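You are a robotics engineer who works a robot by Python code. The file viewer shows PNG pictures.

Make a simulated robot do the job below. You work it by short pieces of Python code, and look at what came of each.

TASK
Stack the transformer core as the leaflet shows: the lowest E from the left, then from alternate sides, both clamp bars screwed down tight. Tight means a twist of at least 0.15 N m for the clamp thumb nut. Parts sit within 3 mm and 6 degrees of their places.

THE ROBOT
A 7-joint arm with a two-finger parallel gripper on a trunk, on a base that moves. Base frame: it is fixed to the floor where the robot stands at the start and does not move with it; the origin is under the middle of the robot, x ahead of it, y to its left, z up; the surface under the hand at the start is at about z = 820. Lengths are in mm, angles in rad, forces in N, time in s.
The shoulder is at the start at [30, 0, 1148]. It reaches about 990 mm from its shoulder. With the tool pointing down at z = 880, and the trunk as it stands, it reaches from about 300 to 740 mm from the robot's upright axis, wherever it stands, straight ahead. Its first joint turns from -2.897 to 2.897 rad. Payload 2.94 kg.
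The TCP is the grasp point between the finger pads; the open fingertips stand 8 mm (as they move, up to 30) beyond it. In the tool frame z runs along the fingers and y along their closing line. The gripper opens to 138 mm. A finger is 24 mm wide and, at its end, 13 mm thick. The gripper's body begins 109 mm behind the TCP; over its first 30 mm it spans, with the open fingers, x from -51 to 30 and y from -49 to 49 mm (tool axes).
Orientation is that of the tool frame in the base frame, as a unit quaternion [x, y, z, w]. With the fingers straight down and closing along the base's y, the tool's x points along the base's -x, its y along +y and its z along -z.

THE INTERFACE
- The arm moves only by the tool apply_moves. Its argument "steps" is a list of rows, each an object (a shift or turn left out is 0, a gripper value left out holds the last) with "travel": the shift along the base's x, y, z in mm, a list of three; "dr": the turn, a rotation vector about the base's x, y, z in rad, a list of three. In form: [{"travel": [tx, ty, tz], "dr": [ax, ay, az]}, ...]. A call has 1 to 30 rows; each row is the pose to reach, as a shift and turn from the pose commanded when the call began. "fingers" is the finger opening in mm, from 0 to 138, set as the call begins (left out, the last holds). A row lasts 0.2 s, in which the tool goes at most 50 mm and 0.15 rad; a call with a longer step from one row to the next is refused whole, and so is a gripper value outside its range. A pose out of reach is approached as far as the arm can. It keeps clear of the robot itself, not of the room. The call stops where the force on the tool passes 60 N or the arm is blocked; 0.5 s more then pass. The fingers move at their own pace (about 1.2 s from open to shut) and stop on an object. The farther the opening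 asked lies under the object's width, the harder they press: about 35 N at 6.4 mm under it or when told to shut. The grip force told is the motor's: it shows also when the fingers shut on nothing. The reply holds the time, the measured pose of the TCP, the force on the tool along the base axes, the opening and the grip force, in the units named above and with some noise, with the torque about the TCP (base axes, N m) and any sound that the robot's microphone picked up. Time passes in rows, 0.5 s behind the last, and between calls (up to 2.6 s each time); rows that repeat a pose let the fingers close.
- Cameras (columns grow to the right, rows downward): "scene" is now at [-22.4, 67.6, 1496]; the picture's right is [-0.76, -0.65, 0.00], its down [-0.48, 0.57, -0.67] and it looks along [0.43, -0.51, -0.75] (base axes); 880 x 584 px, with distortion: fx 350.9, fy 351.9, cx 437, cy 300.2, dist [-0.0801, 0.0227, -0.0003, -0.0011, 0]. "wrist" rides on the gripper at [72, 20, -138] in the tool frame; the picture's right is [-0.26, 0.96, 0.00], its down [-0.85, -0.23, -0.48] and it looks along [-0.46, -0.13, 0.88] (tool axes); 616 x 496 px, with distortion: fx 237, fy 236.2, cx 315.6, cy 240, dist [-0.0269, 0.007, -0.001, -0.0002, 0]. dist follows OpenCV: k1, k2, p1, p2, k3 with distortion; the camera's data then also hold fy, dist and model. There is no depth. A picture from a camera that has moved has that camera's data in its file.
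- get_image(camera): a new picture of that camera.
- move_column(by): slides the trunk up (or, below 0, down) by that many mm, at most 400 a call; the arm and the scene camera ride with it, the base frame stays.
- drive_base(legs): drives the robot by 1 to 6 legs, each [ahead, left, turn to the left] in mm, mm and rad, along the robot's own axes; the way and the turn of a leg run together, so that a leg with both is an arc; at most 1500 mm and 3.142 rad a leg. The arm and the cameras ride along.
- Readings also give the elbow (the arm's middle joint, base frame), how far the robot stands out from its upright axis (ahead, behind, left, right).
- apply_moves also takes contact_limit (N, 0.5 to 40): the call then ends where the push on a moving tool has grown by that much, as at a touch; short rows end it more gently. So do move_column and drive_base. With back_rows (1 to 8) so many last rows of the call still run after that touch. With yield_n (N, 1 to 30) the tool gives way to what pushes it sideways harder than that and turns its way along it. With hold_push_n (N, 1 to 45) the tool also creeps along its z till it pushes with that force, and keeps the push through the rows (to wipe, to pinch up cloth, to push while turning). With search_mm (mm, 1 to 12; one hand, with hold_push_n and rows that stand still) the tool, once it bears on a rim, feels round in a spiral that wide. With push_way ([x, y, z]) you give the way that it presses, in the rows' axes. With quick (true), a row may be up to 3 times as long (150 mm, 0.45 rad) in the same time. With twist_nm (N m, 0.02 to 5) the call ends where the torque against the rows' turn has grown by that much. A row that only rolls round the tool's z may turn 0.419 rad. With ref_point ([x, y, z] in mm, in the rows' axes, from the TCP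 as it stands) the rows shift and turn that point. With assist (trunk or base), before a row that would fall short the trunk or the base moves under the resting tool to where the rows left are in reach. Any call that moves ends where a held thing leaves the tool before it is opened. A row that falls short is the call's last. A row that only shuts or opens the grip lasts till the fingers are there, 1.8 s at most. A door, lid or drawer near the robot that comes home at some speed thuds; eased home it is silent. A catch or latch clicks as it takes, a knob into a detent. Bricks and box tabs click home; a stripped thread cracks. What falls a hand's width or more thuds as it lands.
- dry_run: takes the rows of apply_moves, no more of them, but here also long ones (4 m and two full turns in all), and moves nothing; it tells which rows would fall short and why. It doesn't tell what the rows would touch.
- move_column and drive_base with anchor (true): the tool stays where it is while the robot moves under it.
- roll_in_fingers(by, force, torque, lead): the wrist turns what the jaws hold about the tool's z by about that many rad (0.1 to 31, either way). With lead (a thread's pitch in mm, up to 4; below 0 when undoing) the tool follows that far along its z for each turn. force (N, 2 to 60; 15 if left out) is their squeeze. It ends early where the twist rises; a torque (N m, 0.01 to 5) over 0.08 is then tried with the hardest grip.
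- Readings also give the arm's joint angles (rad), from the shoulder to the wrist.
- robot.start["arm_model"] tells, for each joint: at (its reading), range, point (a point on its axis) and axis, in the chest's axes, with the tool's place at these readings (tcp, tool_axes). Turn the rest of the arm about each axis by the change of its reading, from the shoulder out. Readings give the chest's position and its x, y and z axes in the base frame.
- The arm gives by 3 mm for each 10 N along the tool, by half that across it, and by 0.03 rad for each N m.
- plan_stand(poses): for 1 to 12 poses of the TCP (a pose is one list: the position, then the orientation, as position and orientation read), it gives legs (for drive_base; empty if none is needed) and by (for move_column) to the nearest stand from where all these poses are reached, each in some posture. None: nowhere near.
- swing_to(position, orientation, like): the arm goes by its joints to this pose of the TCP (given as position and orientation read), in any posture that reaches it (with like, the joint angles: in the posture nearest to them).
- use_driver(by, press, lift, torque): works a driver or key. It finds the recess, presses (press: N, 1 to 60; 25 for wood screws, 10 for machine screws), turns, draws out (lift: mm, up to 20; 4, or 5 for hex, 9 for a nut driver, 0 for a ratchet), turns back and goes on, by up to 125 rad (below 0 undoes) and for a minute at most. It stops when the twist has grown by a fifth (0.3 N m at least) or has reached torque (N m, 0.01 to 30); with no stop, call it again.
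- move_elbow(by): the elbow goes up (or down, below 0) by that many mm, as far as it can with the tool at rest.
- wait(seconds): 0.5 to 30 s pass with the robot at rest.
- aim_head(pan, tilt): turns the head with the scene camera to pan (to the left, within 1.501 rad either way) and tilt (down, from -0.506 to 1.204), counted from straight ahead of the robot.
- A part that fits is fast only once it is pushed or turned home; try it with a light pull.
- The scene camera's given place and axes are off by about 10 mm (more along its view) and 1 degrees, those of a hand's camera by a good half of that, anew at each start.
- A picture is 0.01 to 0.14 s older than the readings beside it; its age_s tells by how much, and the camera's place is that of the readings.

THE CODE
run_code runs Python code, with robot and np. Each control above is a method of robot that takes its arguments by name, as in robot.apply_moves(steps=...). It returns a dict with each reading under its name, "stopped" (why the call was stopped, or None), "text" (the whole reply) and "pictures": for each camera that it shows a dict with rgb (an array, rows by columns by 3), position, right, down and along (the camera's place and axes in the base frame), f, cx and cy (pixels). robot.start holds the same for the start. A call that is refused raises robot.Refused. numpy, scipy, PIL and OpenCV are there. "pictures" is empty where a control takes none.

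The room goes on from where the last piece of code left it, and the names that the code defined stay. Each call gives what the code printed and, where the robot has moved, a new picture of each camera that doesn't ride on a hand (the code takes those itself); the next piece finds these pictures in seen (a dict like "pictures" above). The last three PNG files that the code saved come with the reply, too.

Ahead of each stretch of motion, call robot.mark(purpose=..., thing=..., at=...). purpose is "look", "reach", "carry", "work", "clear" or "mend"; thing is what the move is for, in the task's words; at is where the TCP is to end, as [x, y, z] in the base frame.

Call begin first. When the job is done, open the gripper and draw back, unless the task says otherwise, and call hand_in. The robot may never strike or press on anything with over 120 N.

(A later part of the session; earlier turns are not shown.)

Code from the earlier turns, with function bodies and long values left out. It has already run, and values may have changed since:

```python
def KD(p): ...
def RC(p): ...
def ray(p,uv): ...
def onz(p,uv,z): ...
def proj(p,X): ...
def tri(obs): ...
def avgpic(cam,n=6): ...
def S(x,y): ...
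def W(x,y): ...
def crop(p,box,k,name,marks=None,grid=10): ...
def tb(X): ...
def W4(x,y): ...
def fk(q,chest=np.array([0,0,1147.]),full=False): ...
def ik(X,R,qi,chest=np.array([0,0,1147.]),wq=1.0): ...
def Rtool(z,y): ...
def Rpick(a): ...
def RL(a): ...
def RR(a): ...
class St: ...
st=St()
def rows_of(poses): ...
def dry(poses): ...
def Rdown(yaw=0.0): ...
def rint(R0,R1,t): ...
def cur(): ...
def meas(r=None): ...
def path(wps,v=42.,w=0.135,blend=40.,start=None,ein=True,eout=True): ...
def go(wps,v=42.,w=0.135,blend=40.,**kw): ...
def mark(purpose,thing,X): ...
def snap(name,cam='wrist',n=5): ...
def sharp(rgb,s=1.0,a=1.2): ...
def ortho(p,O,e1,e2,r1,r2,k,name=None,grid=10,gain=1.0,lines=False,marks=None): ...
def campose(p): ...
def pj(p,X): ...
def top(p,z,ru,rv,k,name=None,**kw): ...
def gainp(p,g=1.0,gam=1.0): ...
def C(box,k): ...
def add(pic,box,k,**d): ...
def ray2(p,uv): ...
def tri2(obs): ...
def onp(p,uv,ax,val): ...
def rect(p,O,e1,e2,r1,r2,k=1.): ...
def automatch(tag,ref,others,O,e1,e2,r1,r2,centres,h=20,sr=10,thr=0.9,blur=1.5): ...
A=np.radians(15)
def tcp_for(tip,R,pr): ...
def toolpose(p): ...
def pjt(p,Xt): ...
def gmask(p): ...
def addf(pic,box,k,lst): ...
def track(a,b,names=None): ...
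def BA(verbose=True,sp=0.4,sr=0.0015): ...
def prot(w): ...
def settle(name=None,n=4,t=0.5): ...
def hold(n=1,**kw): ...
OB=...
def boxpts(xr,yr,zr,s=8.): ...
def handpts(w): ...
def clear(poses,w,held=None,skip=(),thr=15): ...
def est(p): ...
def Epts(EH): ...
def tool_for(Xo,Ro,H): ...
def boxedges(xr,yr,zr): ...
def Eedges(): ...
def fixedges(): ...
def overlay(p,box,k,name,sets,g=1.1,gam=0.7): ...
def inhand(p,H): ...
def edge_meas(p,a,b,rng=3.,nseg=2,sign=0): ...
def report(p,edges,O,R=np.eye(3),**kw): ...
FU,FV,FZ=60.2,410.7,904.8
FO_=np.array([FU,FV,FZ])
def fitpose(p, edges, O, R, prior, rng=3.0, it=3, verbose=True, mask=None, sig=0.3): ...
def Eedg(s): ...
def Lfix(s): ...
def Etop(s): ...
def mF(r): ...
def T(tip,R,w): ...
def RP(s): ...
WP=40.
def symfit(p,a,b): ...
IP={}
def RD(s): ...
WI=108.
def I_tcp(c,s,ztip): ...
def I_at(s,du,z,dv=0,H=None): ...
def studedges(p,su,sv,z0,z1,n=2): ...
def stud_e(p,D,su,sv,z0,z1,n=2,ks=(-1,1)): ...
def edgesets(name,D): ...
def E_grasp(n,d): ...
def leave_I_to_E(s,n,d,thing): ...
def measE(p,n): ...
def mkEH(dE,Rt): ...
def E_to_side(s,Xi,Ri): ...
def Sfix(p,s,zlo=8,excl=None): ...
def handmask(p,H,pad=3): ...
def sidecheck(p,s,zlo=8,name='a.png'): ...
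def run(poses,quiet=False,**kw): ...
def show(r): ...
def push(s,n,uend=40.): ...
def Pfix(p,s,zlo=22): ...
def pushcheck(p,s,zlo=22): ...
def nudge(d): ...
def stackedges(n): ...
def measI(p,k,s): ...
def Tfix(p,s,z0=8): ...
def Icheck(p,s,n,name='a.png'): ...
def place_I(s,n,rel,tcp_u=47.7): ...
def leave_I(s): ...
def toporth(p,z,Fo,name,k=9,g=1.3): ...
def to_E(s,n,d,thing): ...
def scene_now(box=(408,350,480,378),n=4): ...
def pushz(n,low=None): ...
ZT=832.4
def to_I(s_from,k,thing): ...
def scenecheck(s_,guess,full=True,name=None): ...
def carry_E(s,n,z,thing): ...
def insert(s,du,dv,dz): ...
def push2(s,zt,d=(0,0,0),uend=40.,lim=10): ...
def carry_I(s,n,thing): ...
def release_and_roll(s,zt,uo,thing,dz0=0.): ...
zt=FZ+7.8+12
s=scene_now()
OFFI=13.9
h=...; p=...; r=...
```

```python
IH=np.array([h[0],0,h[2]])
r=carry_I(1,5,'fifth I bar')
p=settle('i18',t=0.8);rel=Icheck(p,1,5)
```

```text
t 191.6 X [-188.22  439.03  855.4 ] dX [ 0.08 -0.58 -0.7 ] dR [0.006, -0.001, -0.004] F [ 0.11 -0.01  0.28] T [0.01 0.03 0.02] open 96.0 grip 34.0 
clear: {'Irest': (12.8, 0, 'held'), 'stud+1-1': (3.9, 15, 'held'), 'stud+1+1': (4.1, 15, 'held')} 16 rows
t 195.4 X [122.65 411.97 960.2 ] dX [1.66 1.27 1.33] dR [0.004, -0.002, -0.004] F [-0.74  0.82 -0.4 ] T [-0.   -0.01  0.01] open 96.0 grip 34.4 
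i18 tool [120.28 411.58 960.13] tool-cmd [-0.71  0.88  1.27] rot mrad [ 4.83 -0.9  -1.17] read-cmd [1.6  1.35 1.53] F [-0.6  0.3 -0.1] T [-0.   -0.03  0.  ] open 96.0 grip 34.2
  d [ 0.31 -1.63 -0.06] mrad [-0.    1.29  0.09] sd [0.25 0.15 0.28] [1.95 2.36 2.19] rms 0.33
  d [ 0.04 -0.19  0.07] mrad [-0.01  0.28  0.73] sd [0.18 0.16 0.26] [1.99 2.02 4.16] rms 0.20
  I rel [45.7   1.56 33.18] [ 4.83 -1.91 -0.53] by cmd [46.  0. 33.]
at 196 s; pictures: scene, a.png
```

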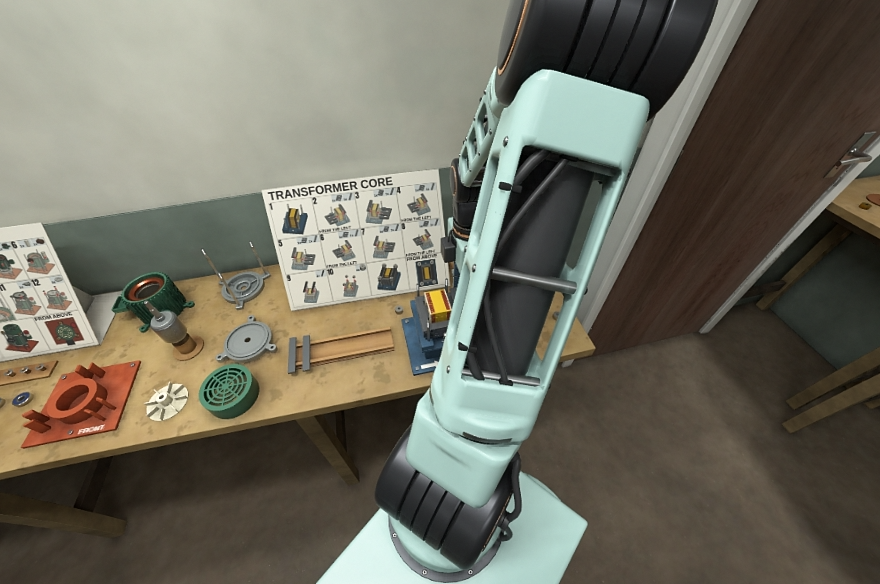

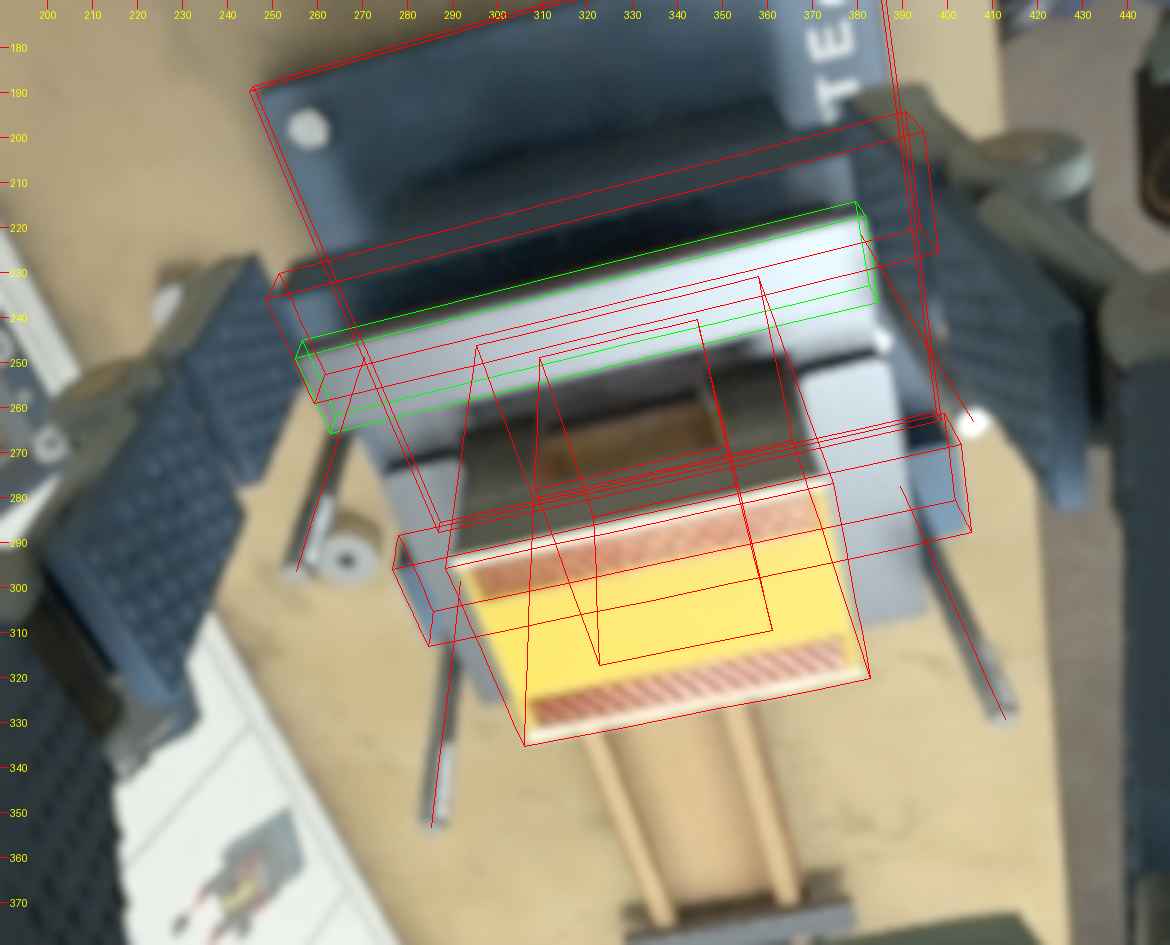

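```python
import inspect
mark('carry','I bar of layer 5',I_at(1,1.5,FZ+27))
r=place_I(1,5,np.array([45.7,1.56*0.65,33.18]),47.8);print(r['stopped'],tb(r['wrist_force']))
p=settle(t=0.6);rel=Icheck(p,1,5)
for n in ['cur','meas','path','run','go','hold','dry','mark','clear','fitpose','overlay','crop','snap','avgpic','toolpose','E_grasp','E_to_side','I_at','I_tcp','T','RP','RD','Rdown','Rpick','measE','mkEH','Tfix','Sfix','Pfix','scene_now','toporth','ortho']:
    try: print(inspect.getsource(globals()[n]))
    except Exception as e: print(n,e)
```

```text
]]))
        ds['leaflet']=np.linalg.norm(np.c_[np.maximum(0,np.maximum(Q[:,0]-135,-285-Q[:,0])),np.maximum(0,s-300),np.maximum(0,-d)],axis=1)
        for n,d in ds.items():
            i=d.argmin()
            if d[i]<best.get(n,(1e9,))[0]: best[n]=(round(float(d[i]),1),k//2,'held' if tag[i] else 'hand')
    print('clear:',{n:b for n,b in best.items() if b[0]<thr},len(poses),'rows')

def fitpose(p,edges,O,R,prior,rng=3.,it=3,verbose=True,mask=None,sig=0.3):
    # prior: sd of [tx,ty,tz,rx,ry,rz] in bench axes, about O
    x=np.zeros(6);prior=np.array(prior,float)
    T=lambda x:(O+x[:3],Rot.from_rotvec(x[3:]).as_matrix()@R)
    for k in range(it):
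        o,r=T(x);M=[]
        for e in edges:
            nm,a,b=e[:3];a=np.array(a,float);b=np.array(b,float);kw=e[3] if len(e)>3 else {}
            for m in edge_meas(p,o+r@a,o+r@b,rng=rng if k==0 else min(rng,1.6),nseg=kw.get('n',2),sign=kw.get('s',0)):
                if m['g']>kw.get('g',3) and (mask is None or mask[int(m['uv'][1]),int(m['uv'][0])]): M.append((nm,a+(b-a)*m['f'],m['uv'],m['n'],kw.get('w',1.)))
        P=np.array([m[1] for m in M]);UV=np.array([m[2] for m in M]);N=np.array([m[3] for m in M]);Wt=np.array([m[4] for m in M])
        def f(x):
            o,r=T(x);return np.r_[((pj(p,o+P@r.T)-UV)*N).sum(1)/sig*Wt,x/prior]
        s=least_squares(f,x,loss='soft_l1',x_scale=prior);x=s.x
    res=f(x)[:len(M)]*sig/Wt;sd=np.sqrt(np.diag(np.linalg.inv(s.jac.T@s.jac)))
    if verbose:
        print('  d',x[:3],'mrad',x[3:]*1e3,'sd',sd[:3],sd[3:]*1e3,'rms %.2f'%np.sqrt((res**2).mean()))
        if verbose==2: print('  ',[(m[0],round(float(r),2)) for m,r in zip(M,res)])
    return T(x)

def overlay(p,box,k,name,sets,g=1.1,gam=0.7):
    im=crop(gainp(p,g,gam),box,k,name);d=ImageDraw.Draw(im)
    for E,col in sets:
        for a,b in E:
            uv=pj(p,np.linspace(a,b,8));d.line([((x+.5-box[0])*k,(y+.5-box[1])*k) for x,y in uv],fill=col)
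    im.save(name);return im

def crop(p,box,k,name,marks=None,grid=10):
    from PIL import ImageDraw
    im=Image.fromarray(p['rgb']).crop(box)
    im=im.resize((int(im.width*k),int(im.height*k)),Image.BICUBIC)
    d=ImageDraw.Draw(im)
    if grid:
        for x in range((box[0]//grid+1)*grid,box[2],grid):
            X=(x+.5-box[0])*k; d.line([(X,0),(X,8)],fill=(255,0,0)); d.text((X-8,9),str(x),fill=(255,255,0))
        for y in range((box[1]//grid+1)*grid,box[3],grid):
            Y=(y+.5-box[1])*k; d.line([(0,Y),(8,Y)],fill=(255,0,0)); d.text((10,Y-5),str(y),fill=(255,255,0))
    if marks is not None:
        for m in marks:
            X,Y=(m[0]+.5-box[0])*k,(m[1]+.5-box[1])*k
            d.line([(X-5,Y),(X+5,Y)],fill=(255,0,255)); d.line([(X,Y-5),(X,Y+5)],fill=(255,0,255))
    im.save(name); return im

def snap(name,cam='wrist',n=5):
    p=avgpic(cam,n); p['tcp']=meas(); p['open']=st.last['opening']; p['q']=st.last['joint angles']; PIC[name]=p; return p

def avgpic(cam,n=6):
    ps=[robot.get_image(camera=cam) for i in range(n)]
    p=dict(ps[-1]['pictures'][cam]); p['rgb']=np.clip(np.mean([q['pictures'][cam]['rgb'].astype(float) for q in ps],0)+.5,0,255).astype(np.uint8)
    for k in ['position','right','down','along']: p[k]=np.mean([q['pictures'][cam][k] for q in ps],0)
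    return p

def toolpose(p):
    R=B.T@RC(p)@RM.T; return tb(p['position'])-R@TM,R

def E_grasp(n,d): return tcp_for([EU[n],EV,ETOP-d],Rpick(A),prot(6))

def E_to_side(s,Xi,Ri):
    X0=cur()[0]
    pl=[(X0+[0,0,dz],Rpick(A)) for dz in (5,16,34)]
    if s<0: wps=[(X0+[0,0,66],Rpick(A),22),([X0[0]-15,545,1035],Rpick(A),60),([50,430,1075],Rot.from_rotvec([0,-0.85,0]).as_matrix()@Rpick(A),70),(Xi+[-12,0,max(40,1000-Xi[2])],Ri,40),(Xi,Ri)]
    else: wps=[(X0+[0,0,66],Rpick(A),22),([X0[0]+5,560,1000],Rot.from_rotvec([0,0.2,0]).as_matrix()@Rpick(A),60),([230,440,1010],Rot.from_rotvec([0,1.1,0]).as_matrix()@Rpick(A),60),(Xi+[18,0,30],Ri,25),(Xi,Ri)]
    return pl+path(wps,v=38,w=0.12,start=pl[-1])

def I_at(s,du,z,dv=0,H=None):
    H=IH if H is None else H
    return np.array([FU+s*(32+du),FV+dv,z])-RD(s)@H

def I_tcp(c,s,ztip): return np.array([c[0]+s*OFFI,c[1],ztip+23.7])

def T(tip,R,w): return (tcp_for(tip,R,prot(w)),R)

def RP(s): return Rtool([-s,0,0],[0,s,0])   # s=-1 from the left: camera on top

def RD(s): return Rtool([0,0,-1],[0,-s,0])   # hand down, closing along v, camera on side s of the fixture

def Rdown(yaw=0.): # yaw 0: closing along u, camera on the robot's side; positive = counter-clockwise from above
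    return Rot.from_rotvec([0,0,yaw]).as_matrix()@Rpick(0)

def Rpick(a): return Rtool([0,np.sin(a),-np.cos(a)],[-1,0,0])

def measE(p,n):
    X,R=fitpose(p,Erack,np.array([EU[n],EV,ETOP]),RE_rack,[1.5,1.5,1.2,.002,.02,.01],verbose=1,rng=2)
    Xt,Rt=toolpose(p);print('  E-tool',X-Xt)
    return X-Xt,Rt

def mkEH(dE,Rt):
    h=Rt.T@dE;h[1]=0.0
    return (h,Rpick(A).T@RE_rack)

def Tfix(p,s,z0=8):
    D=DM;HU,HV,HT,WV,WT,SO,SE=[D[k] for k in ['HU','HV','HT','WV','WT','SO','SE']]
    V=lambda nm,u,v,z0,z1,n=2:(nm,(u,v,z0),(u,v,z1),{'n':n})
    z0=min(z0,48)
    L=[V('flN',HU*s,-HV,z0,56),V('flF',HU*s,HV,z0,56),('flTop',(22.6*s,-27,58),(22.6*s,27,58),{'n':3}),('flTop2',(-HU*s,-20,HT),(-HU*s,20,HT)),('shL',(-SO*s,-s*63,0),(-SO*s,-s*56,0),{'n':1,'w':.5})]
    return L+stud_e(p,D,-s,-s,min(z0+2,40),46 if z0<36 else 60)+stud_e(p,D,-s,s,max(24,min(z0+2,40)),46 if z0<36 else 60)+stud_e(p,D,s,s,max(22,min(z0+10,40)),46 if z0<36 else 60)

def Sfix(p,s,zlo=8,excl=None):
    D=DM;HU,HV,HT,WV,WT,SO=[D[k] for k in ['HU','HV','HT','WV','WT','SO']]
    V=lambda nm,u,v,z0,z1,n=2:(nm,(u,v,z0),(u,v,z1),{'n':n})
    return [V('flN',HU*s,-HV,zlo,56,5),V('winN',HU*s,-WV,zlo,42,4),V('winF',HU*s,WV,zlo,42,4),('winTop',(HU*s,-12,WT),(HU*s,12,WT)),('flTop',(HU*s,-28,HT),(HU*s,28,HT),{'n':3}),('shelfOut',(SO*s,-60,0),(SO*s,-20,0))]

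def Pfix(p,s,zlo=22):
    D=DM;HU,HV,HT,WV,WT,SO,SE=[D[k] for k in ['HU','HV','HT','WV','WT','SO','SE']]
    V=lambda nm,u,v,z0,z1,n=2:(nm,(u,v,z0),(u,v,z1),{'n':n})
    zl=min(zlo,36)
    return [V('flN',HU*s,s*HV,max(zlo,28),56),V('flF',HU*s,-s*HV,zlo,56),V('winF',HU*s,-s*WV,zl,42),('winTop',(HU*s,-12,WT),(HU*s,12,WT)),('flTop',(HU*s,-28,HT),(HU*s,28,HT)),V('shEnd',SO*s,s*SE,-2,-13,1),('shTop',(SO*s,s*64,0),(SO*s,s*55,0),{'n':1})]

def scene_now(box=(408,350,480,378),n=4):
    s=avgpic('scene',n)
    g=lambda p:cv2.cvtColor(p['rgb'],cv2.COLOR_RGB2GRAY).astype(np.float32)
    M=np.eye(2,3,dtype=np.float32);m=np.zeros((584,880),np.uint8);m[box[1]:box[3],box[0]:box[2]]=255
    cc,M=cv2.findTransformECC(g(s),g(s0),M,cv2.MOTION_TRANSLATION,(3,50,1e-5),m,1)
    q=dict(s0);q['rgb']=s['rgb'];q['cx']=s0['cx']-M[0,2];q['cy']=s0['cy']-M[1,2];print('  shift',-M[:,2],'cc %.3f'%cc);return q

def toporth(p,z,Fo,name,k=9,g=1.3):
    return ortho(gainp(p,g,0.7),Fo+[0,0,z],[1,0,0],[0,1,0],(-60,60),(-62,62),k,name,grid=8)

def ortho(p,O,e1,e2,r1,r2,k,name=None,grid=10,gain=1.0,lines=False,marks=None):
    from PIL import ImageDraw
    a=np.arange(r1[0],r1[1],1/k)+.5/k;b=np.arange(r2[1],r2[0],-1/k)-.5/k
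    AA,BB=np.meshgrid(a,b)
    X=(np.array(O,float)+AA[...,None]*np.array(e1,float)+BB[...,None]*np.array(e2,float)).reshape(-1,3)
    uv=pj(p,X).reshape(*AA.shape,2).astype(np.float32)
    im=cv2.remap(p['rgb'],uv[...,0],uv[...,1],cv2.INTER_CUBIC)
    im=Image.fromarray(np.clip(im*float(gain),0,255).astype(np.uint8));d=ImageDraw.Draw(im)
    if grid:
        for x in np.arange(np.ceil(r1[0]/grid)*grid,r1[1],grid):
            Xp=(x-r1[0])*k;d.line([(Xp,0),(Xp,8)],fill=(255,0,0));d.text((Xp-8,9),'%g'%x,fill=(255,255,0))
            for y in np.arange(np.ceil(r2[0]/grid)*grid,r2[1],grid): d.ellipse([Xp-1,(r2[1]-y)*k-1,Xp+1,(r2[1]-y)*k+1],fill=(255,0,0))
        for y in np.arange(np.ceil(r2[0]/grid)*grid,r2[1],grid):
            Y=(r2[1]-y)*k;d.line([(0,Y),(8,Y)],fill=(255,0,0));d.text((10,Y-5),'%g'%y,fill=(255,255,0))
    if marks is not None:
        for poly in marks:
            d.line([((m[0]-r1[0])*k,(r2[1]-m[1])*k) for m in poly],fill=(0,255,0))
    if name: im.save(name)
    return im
at 198 s; pictures: scene, a.png
```

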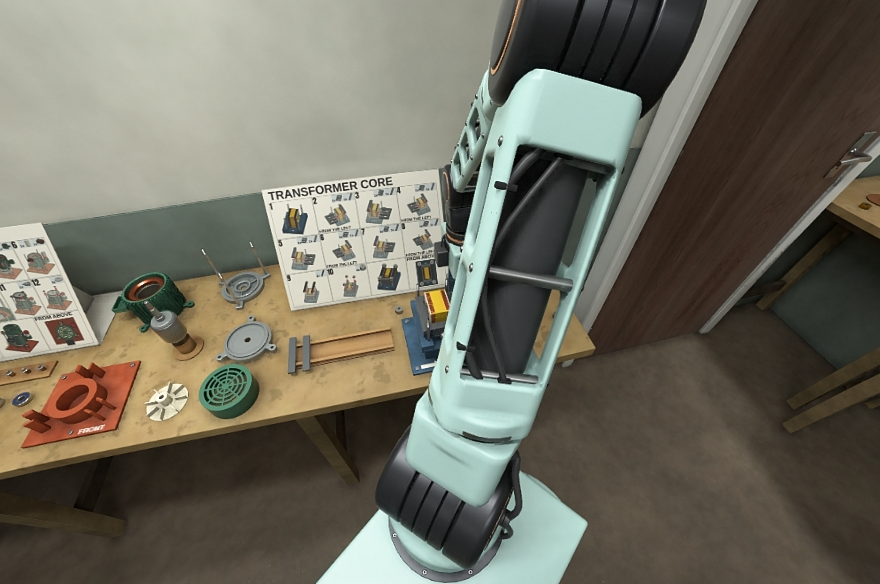

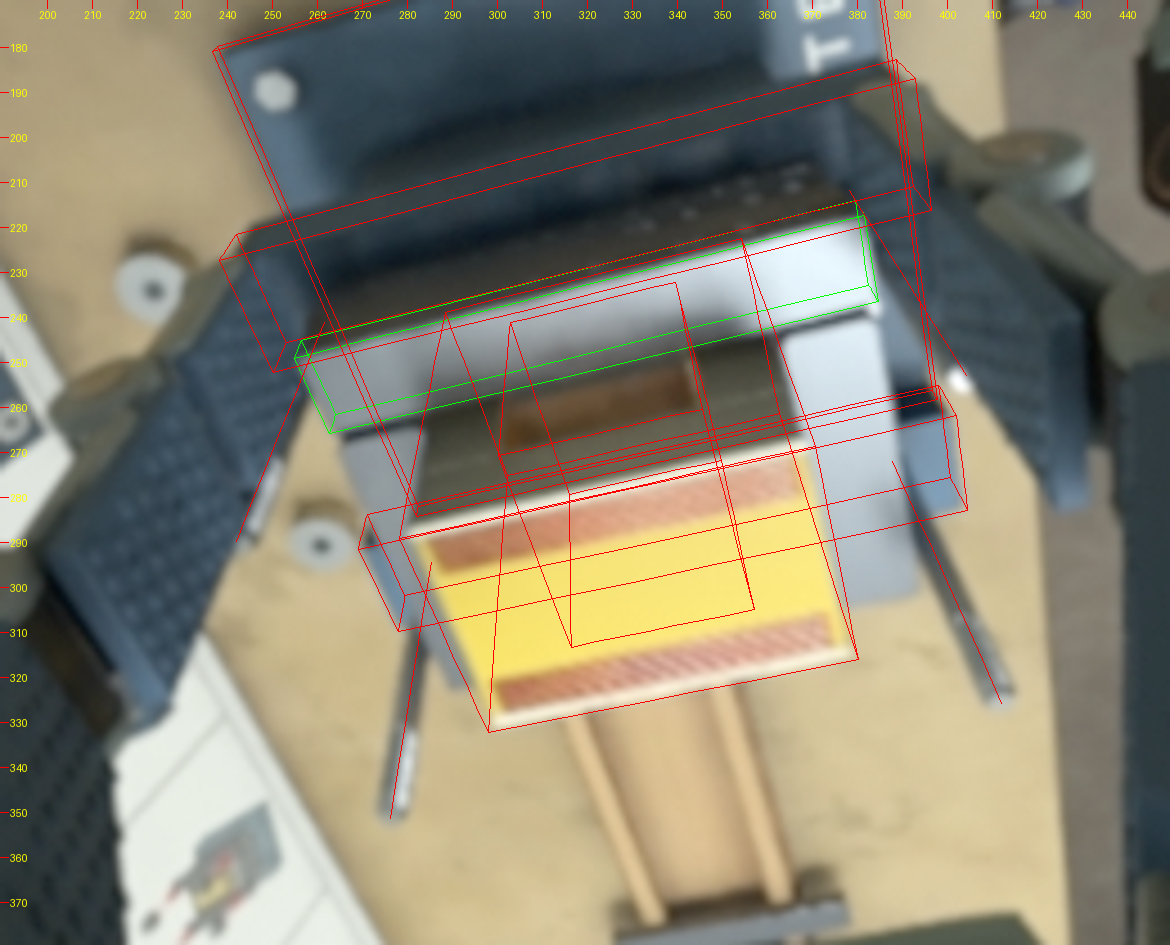

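```python
r=leave_I(1)
r=to_E(1,6,11,'E of layer 6');print(r['stopped'])
p=settle();dE,Rt=measE(p,6);EH=mkEH(dE,Rt);depth=abs((Rpick(A)@(np.array([0,0,prot(6)])-EH[0]))[2]);print('depth',depth)
crop(gainp(p,1.1,0.7),(200,100,460,380),3.5,'a.png')
```

```text
t 200.2 X [ 124.09  410.05 1011.9 ] dX [-0.21  0.37  0.94] dR [0.006, -0.001, -0.004] F [ 0.08 -0.44 -0.8 ] T [-0.02 -0.    0.  ] open 105.1 grip 0.0 
clear: {} 4 rows
clear: {'rack': (6.6, 15, 'hand')} 16 rows
t 204.4 X [339.53 653.13 903.9 ] dX [ 0.73 -0.08 -0.56] dR [-0.001, -0.002, 0.002] F [-0.2  0.1 -0.1] T [-0.02 -0.    0.  ] open 17.0 grip 0.1 
None
None tool [339.16 653.09 904.5 ] tool-cmd [ 0.36 -0.12  0.04] rot mrad [-0.36 -4.77 -0.26] read-cmd [ 0.37 -0.1  -0.86] F [0.66 0.12 0.3 ] T [ 0.   -0.04  0.04] open 17.0 grip 0.1
  d [1.52 0.84 0.49] mrad [-0.05 -2.88  1.19] sd [0.24 0.61 1.21] [2.   5.99 3.6 ] rms 0.09
  E-tool [  1.16   8.05 -15.01]
depth 11.447627503101467
at 205 s; pictures: scene, a.png
```

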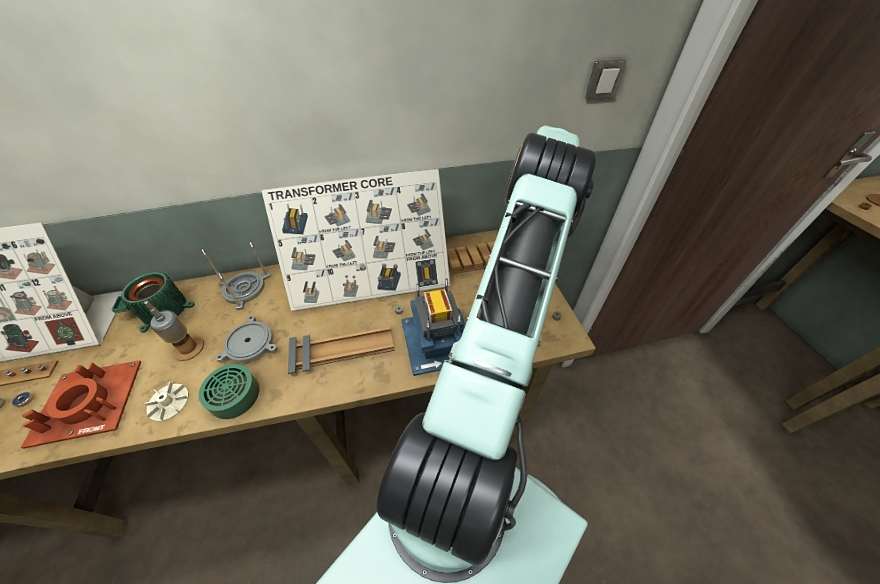

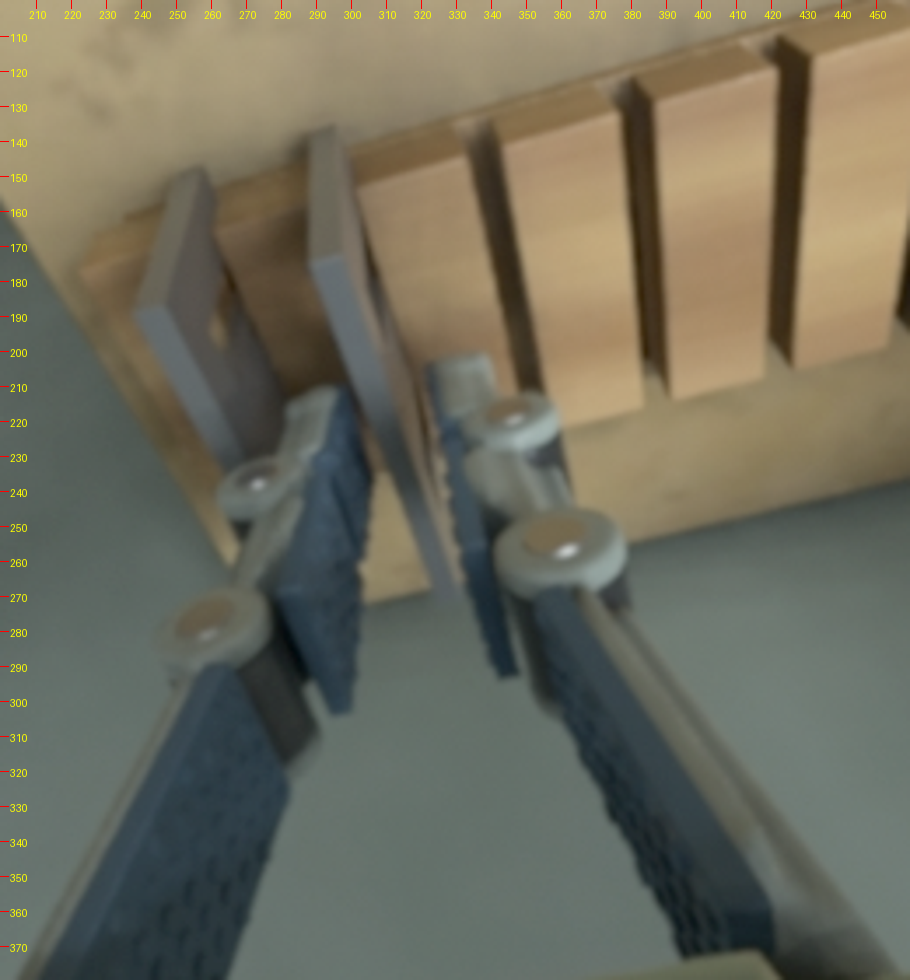

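```python
r=carry_E(1,6,36.2,'E of layer 6');print(r['stopped'])
p=settle(t=0.8);sidecheck(p,1,32);scenecheck(1,[104,0,36.2])
```

```text
t 205.7 X [339.31 653.09 903.5 ] dX [ 0.51 -0.12 -0.96] dR [-0.001, -0.002, 0.002] F [-0.01  0.21  0.07] T [ 0.03 -0.02  0.03] open 6.1 grip 35.0 
clear: {'rack': (0.0, 0, 'held'), 'stud+1-1': (5.9, 17, 'held'), 'stud+1+1': (6.0, 17, 'held')} 18 rows
t 210.3 X [178.97 403.24 939.7 ] dX [-0.24  0.6  -1.3 ] dR [-0.003, -0.006, -0.001] F [ 0.16 -0.38 -2.4 ] T [-0.03 -0.11 -0.01] open 6.1 grip 34.5 
[1.937, 1.319, 0.473, 1.382, 0.593, 1.679, -0.935] [-81.2, -337.6, 1209.0]
None
None tool [178.27 402.74 939.27] tool-cmd [-0.94  0.1  -1.73] rot mrad [-1.21 -3.46 -1.83] read-cmd [-0.1   0.58 -1.7 ] F [ 0.3 -0.4 -2.3] T [-0.02 -0.09  0.02] open 6.1 grip 34.8
  d [-0.08  0.72 -0.48] mrad [-0.08 -0.   -0.01] sd [0.54 0.29 0.2 ] [1.92 1.98 1.99] rms 0.52
  d [0.   0.4  0.08] mrad [ 4.03 -7.31  1.43] sd [0.29 0.2  0.24] [5.   4.7  3.41] rms 0.45
E origin rel [104.1   -0.29  36.7 ] tip [40.1  -0.27 36.01]  unfitted [104.1   -0.69  36.62] [40.1  -0.57 36.39]
  shift [-0.05 -0.04] cc 0.996
  d [ 0.54 -0.33 -0.  ] mrad [-0.53  0.09  4.18] sd [0.34 0.47 0.1 ] [2.98 2.99 8.27] rms 0.40
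  scene E rel [104.54  -0.33  36.2 ]
at 211 s; pictures: scene, a.png
```

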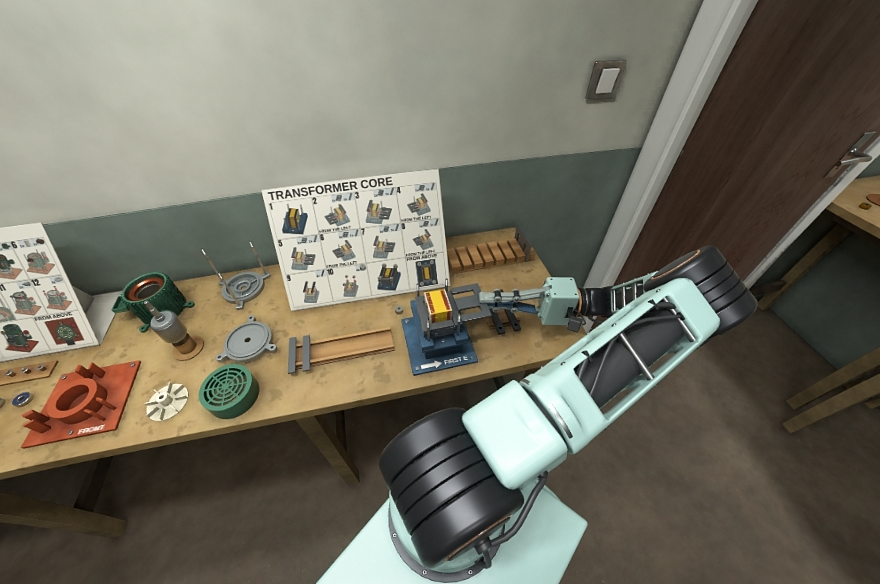

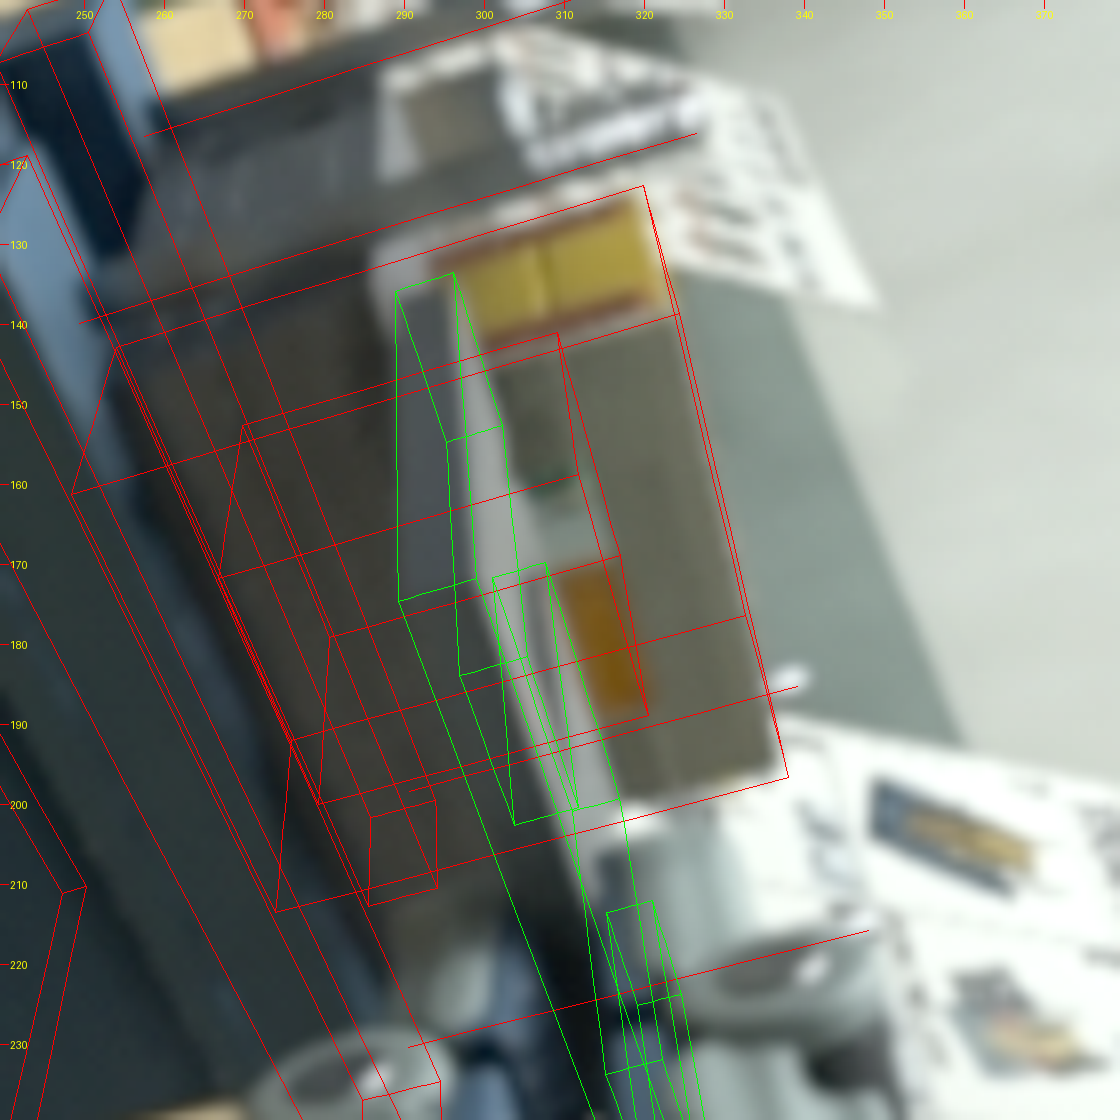

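```python
r=insert(1,45.0,0.45,-2.7);print(r['stopped'])
p=settle(t=0.5);sidecheck(p,1,38)
```

```text
t 214.0 X [134.73 402.93 938.5 ] dX [ 0.52 -0.17  0.2 ] dR [-0.001, -0.0, -0.001] F [ 0.12 -0.66 -0.8 ] T [0.05 0.05 0.  ] open 6.1 grip 34.5 
None
None tool [133.8  403.08 937.49] tool-cmd [-0.41 -0.01 -0.81] rot mrad [-0.56 -1.27 -2.76] read-cmd [ 0.52 -0.17  0.1 ] F [ 0.16  0.12 -0.3 ] T [0.04 0.07 0.02] open 6.1 grip 34.6
  d [-0.97 -0.53 -0.94] mrad [ 0.12 -0.34 -0.09] sd [0.81 0.43 0.28] [1.98 2.03 2.  ] rms 0.51
  d [0.01 0.37 0.2 ] mrad [13.79  2.57 -1.83] sd [0.29 0.2  0.26] [6.1  4.18 3.67] rms 0.44
E origin rel [60.01  1.4  34.6 ] tip [-3.99  1.69 34.7 ]  unfitted [59.99  1.02 34.42] [-4.01  1.2  34.34]
at 215 s; pictures: scene, a.png
```

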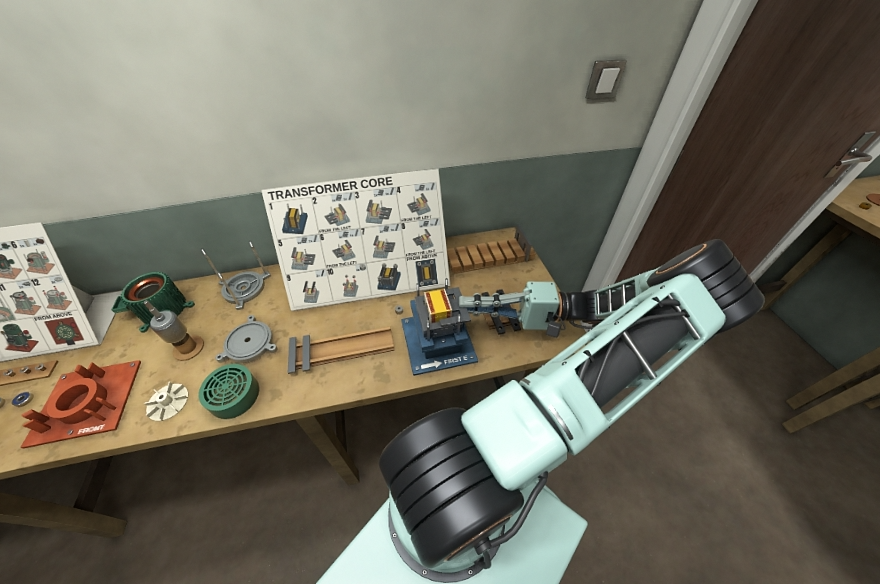

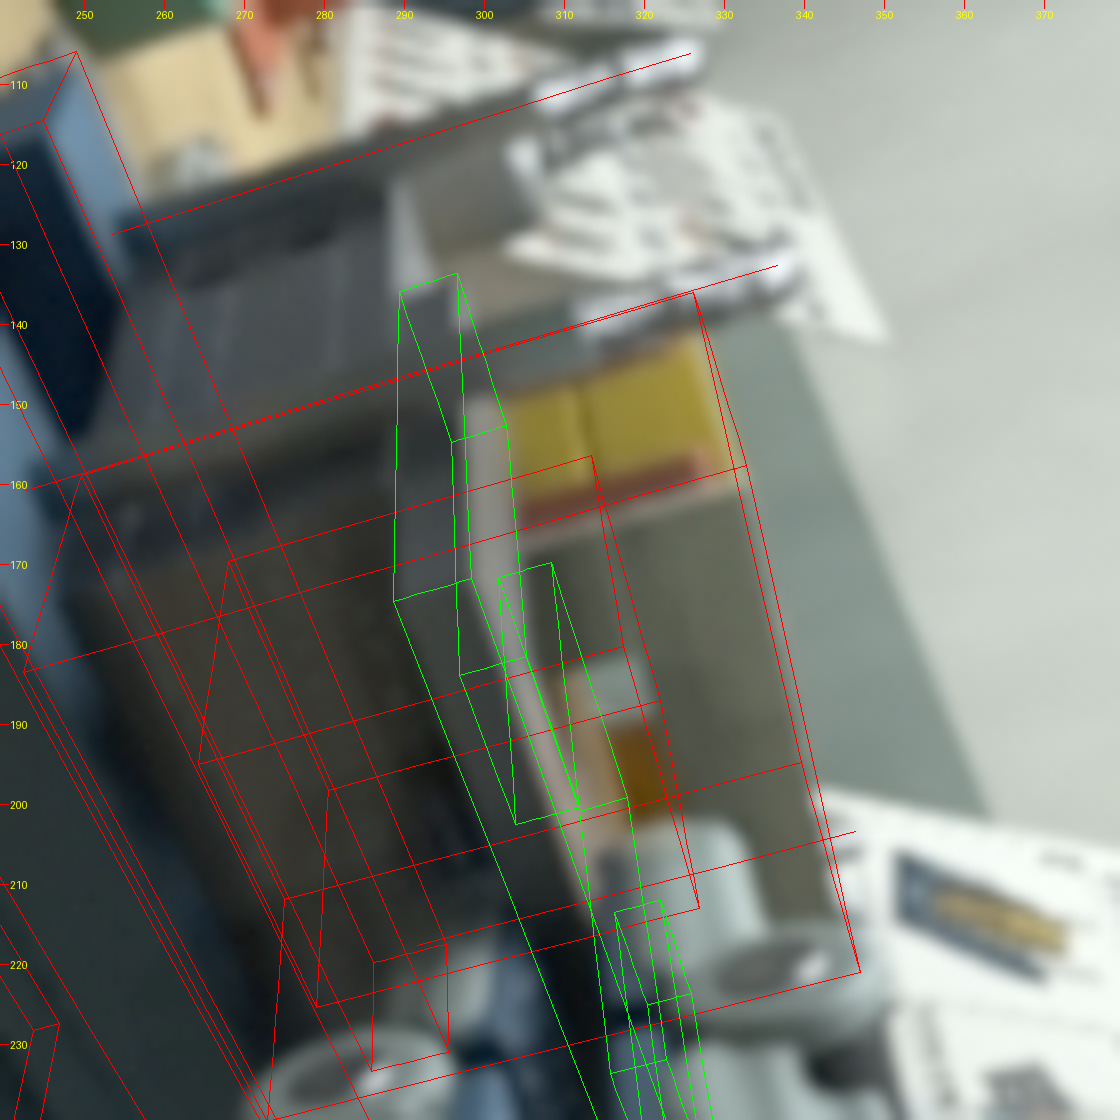

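```python
zt=FZ+12+1.8+12
r=release_and_roll(1,zt,60,'E of layer 6',0.);print(r['stopped'])
p=settle(t=0.5);Fo,Fr=pushcheck(p,1,38)
overlay(p,(200,100,440,330),4.5,'a.png',[(Fo+(fixedges()-FO_)@Fr.T,(255,0,0))])
```

```text
t 216.4 X [154.56 401.73 938.  ] dX [-1.65 -1.37 -1.1 ] dR [-0.001, -0.0, -0.001] F [-0.78  0.04 -0.4 ] T [ 0.   -0.02  0.04] open 12.7 grip 0.1 
clear: {} 14 rows
t 219.5 X [154.21 410.99 929.9 ] dX [ 0.02  0.29 -0.7 ] dR [-0.002, 0.003, 0.003] F [0.44 0.58 0.5 ] T [0.03 0.01 0.02] open 39.8 grip 0.1 
None
None tool [153.64 410.77 930.65] tool-cmd [-0.55  0.07  0.05] rot mrad [1.37 0.55 4.56] read-cmd [-0.12  0.31 -0.6 ] F [-0.72 -0.04 -0.8 ] T [-0.    0.04 -0.02] open 39.8 grip 0.1
  d [ 0.15 -1.85 -0.47] mrad [ 1.2  -0.05  0.22] sd [0.56 0.19 0.39] [2.42 1.99 2.01] rms 0.66
  pad bottom corner rel [63.83  1.73 14.68] cmd [63.99  0.   14.2 ]
at 220 s; pictures: scene, a.png
```

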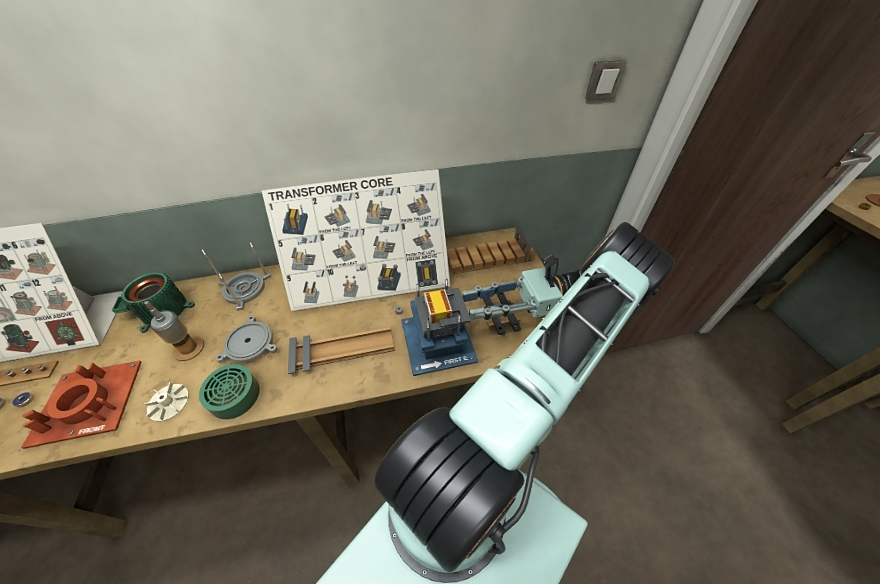

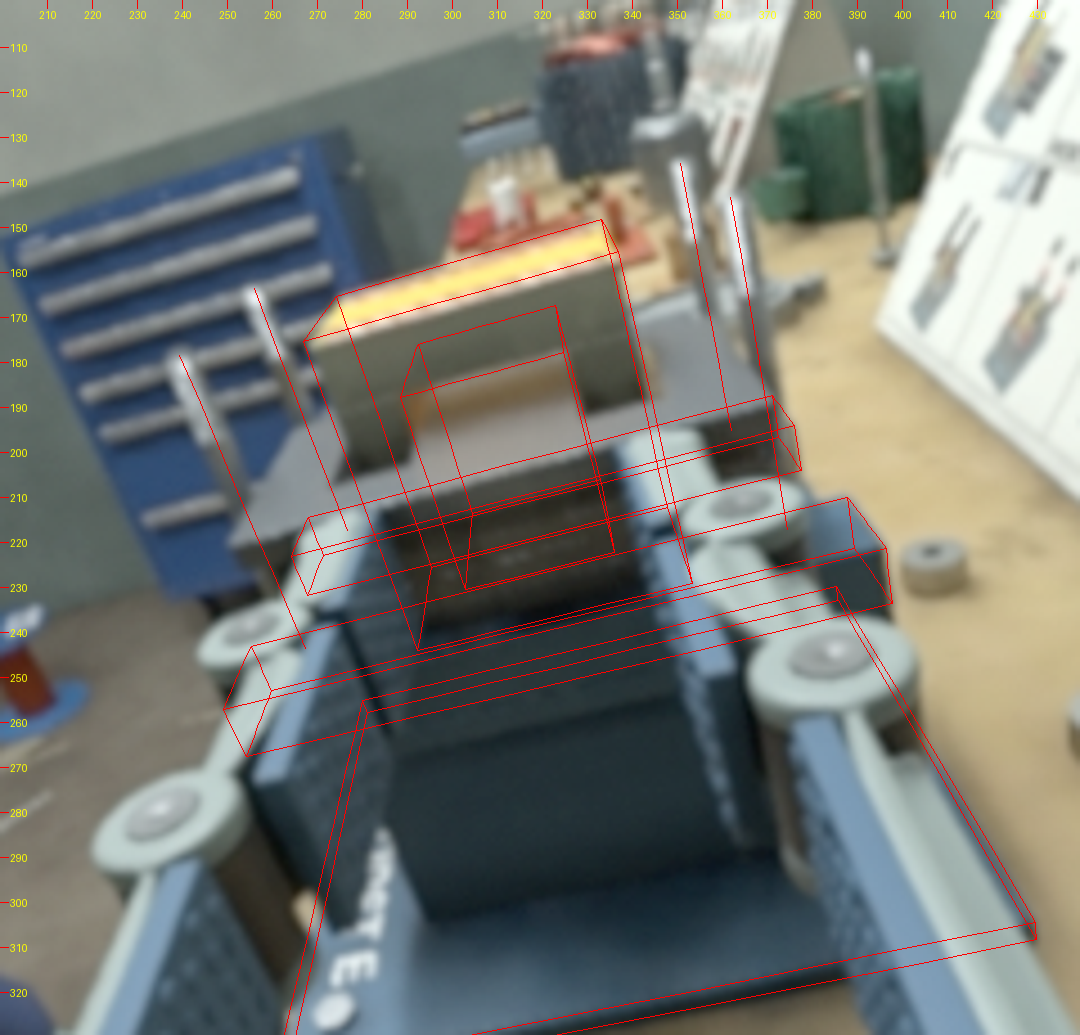

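```python
r=push2(1,zt,d=(0,-0.6,0),uend=39.6);print(r['stopped'])
p=settle(t=0.5);Fo,Fr=pushcheck(p,1,38)
overlay(p,(200,100,440,330),4.5,'a.png',[(Fo+(fixedges()-FO_)@Fr.T,(255,0,0))])
print(IP,OFFI,ZT,WI)
```

```text
t 221.7 X [131.13 410.85 931.2 ] dX [1.34 0.75 0.6 ] dR [0.001, 0.004, 0.004] F [2.36 0.03 1.4 ] T [0.   0.01 0.01] open 39.8 grip 0.1 
None
None tool [130.3  411.02 930.83] tool-cmd [0.5  0.92 0.23] rot mrad [0.29 3.13 2.78] read-cmd [1.34 0.75 0.6 ] F [ 2.16 -0.87  0.7 ] T [ 0.01  0.03 -0.01] open 39.8 grip 0.0
  d [-0.89 -1.12 -0.64] mrad [ 2.24 -0.34  0.45] sd [0.67 0.22 0.33] [3.3  2.04 2.06] rms 0.68
  pad bottom corner rel [40.45  0.44 14.94] cmd [39.59 -0.6  14.2 ]
{1: array([-50.98, 445.45, 837.8 ]), 2: array([-95.09, 438.16, 837.8 ]), 3: array([-130.06,  439.86,  837.8 ]), 4: array([-164.09,  440.02,  837.8 ]), 5: array([-202.2 ,  439.61,  837.8 ]), 6: array([-243.15,  436.75,  837.8 ]), 7: array([-275.2 ,  438.36,  837.8 ])} 13.9 832.4 108.0
at 222 s; pictures: scene, a.png
```

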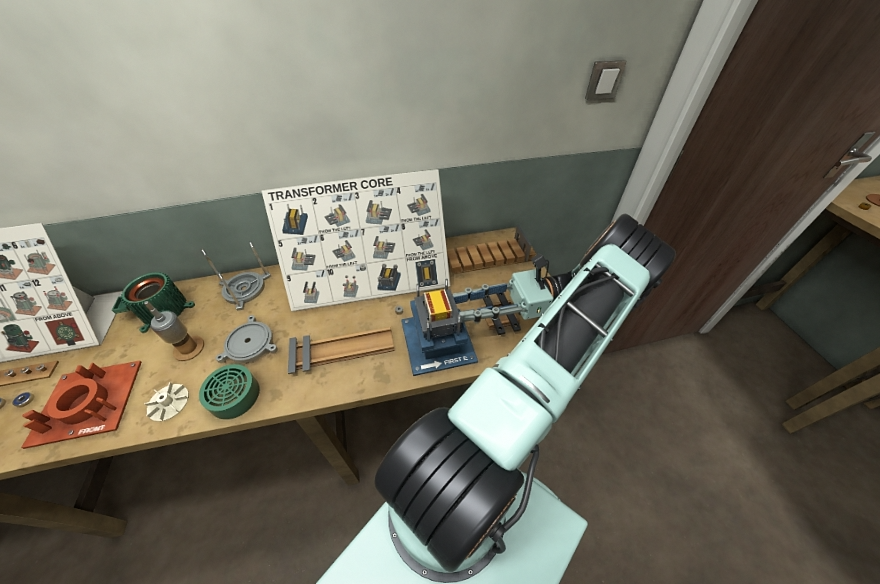

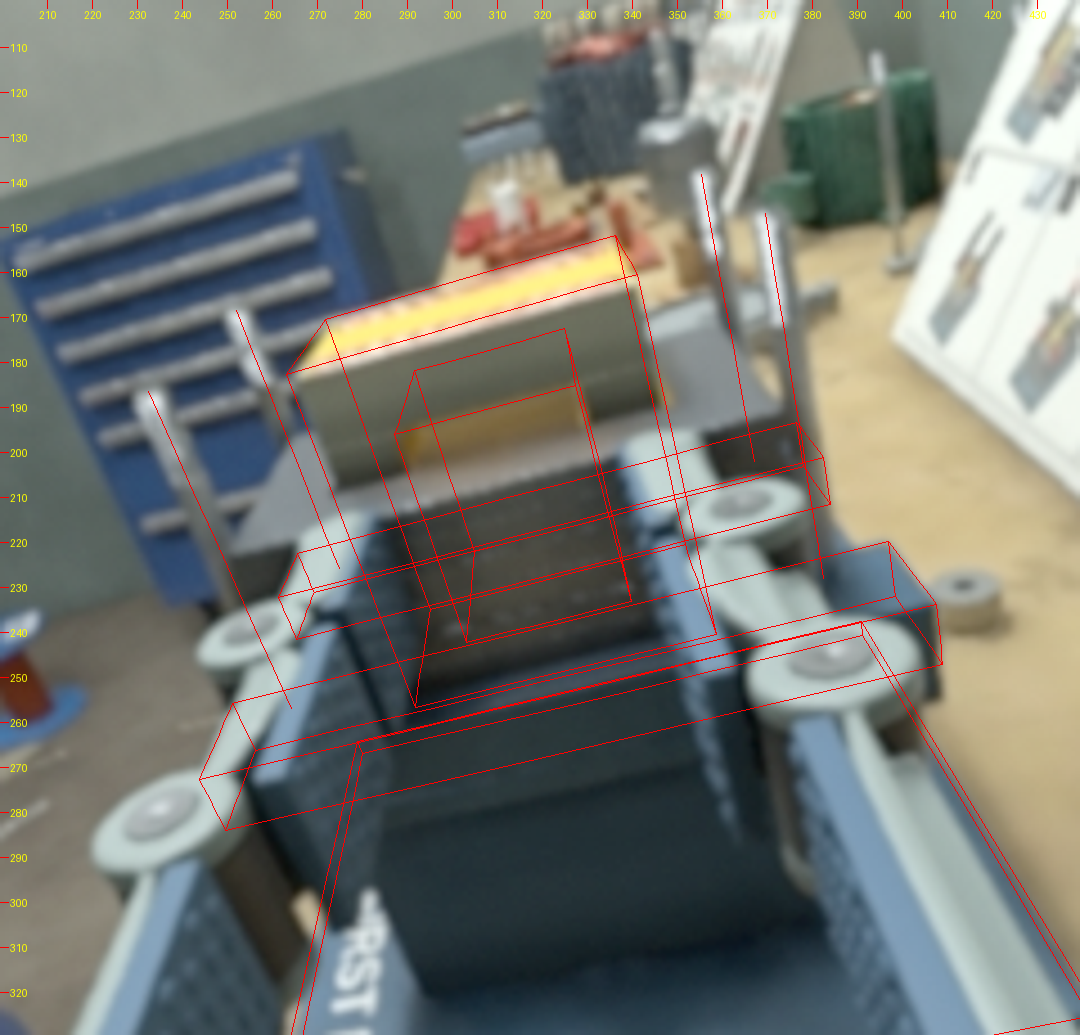

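```python
print(OB)
s=scene_now()
Xg=I_tcp(IP[7],-1,ZT);print(Xg)
P=handpts(108);Q=Xg+P@RD(-1).T
low=Q[Q[:,2]<870]
print(low.min(0),low.max(0))
im=ortho(gainp(s,1.1,0.8),[0,0,830],[1,0,0],[0,1,0],(-470,-180),(300,600),3.5,'a.png',grid=20,marks=[[(-300.7,492),(-277.5,492),(-277.5,506),(-300.7,506),(-300.7,492)],[(-300.7,384),(-277.5,384),(-277.5,370),(-300.7,370),(-300.7,384)]])
```

```text
{'table': ((-900, 420), (295, 775), (700, 820)), 'wall': ((-900, 900), (772, 900), (0, 2000)), 'plate': ((-15, 135), (331, 491), (820, 826)), 'ped': ((24.9, 94.9), (345.0, 477.0), (820, 886)), 'shelf': ((9.899999999999999, 109.9), (345.0, 477.0), (880, 901)), 'coil': ((37.9, 81.9), (379.0, 443.0), (886, 961)), 'Irest': ((-285, -35), (390, 500), (820, 839)), 'Crest': ((190, 275), (382, 518), (820, 838)), 'rack': ((150, 400), (612, 709), (820, 888)), 'cover': ((-455, -340), (310, 430), (820, 860)), 'shield': ((-450, -310), (430, 570), (820, 840)), 'rotor': ((-590, -510), (480, 570), (820, 960)), 'stud-1-1': ((25.4, 30.4), (356.8, 361.8), (901, 966)), 'stud-1+1': ((25.4, 30.4), (460.2, 465.2), (901, 966)), 'stud+1-1': ((89.4, 94.4), (356.8, 361.8), (901, 966)), 'stud+1+1': ((89.4, 94.4), (460.2, 465.2), (901, 966))}
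  shift [-0.06  0.16] cc 0.983
[-289.1   438.36  856.1 ]
[-305.1   362.36  835.37] [-273.1   514.36  863.37]
at 222 s; pictures: a.png
```

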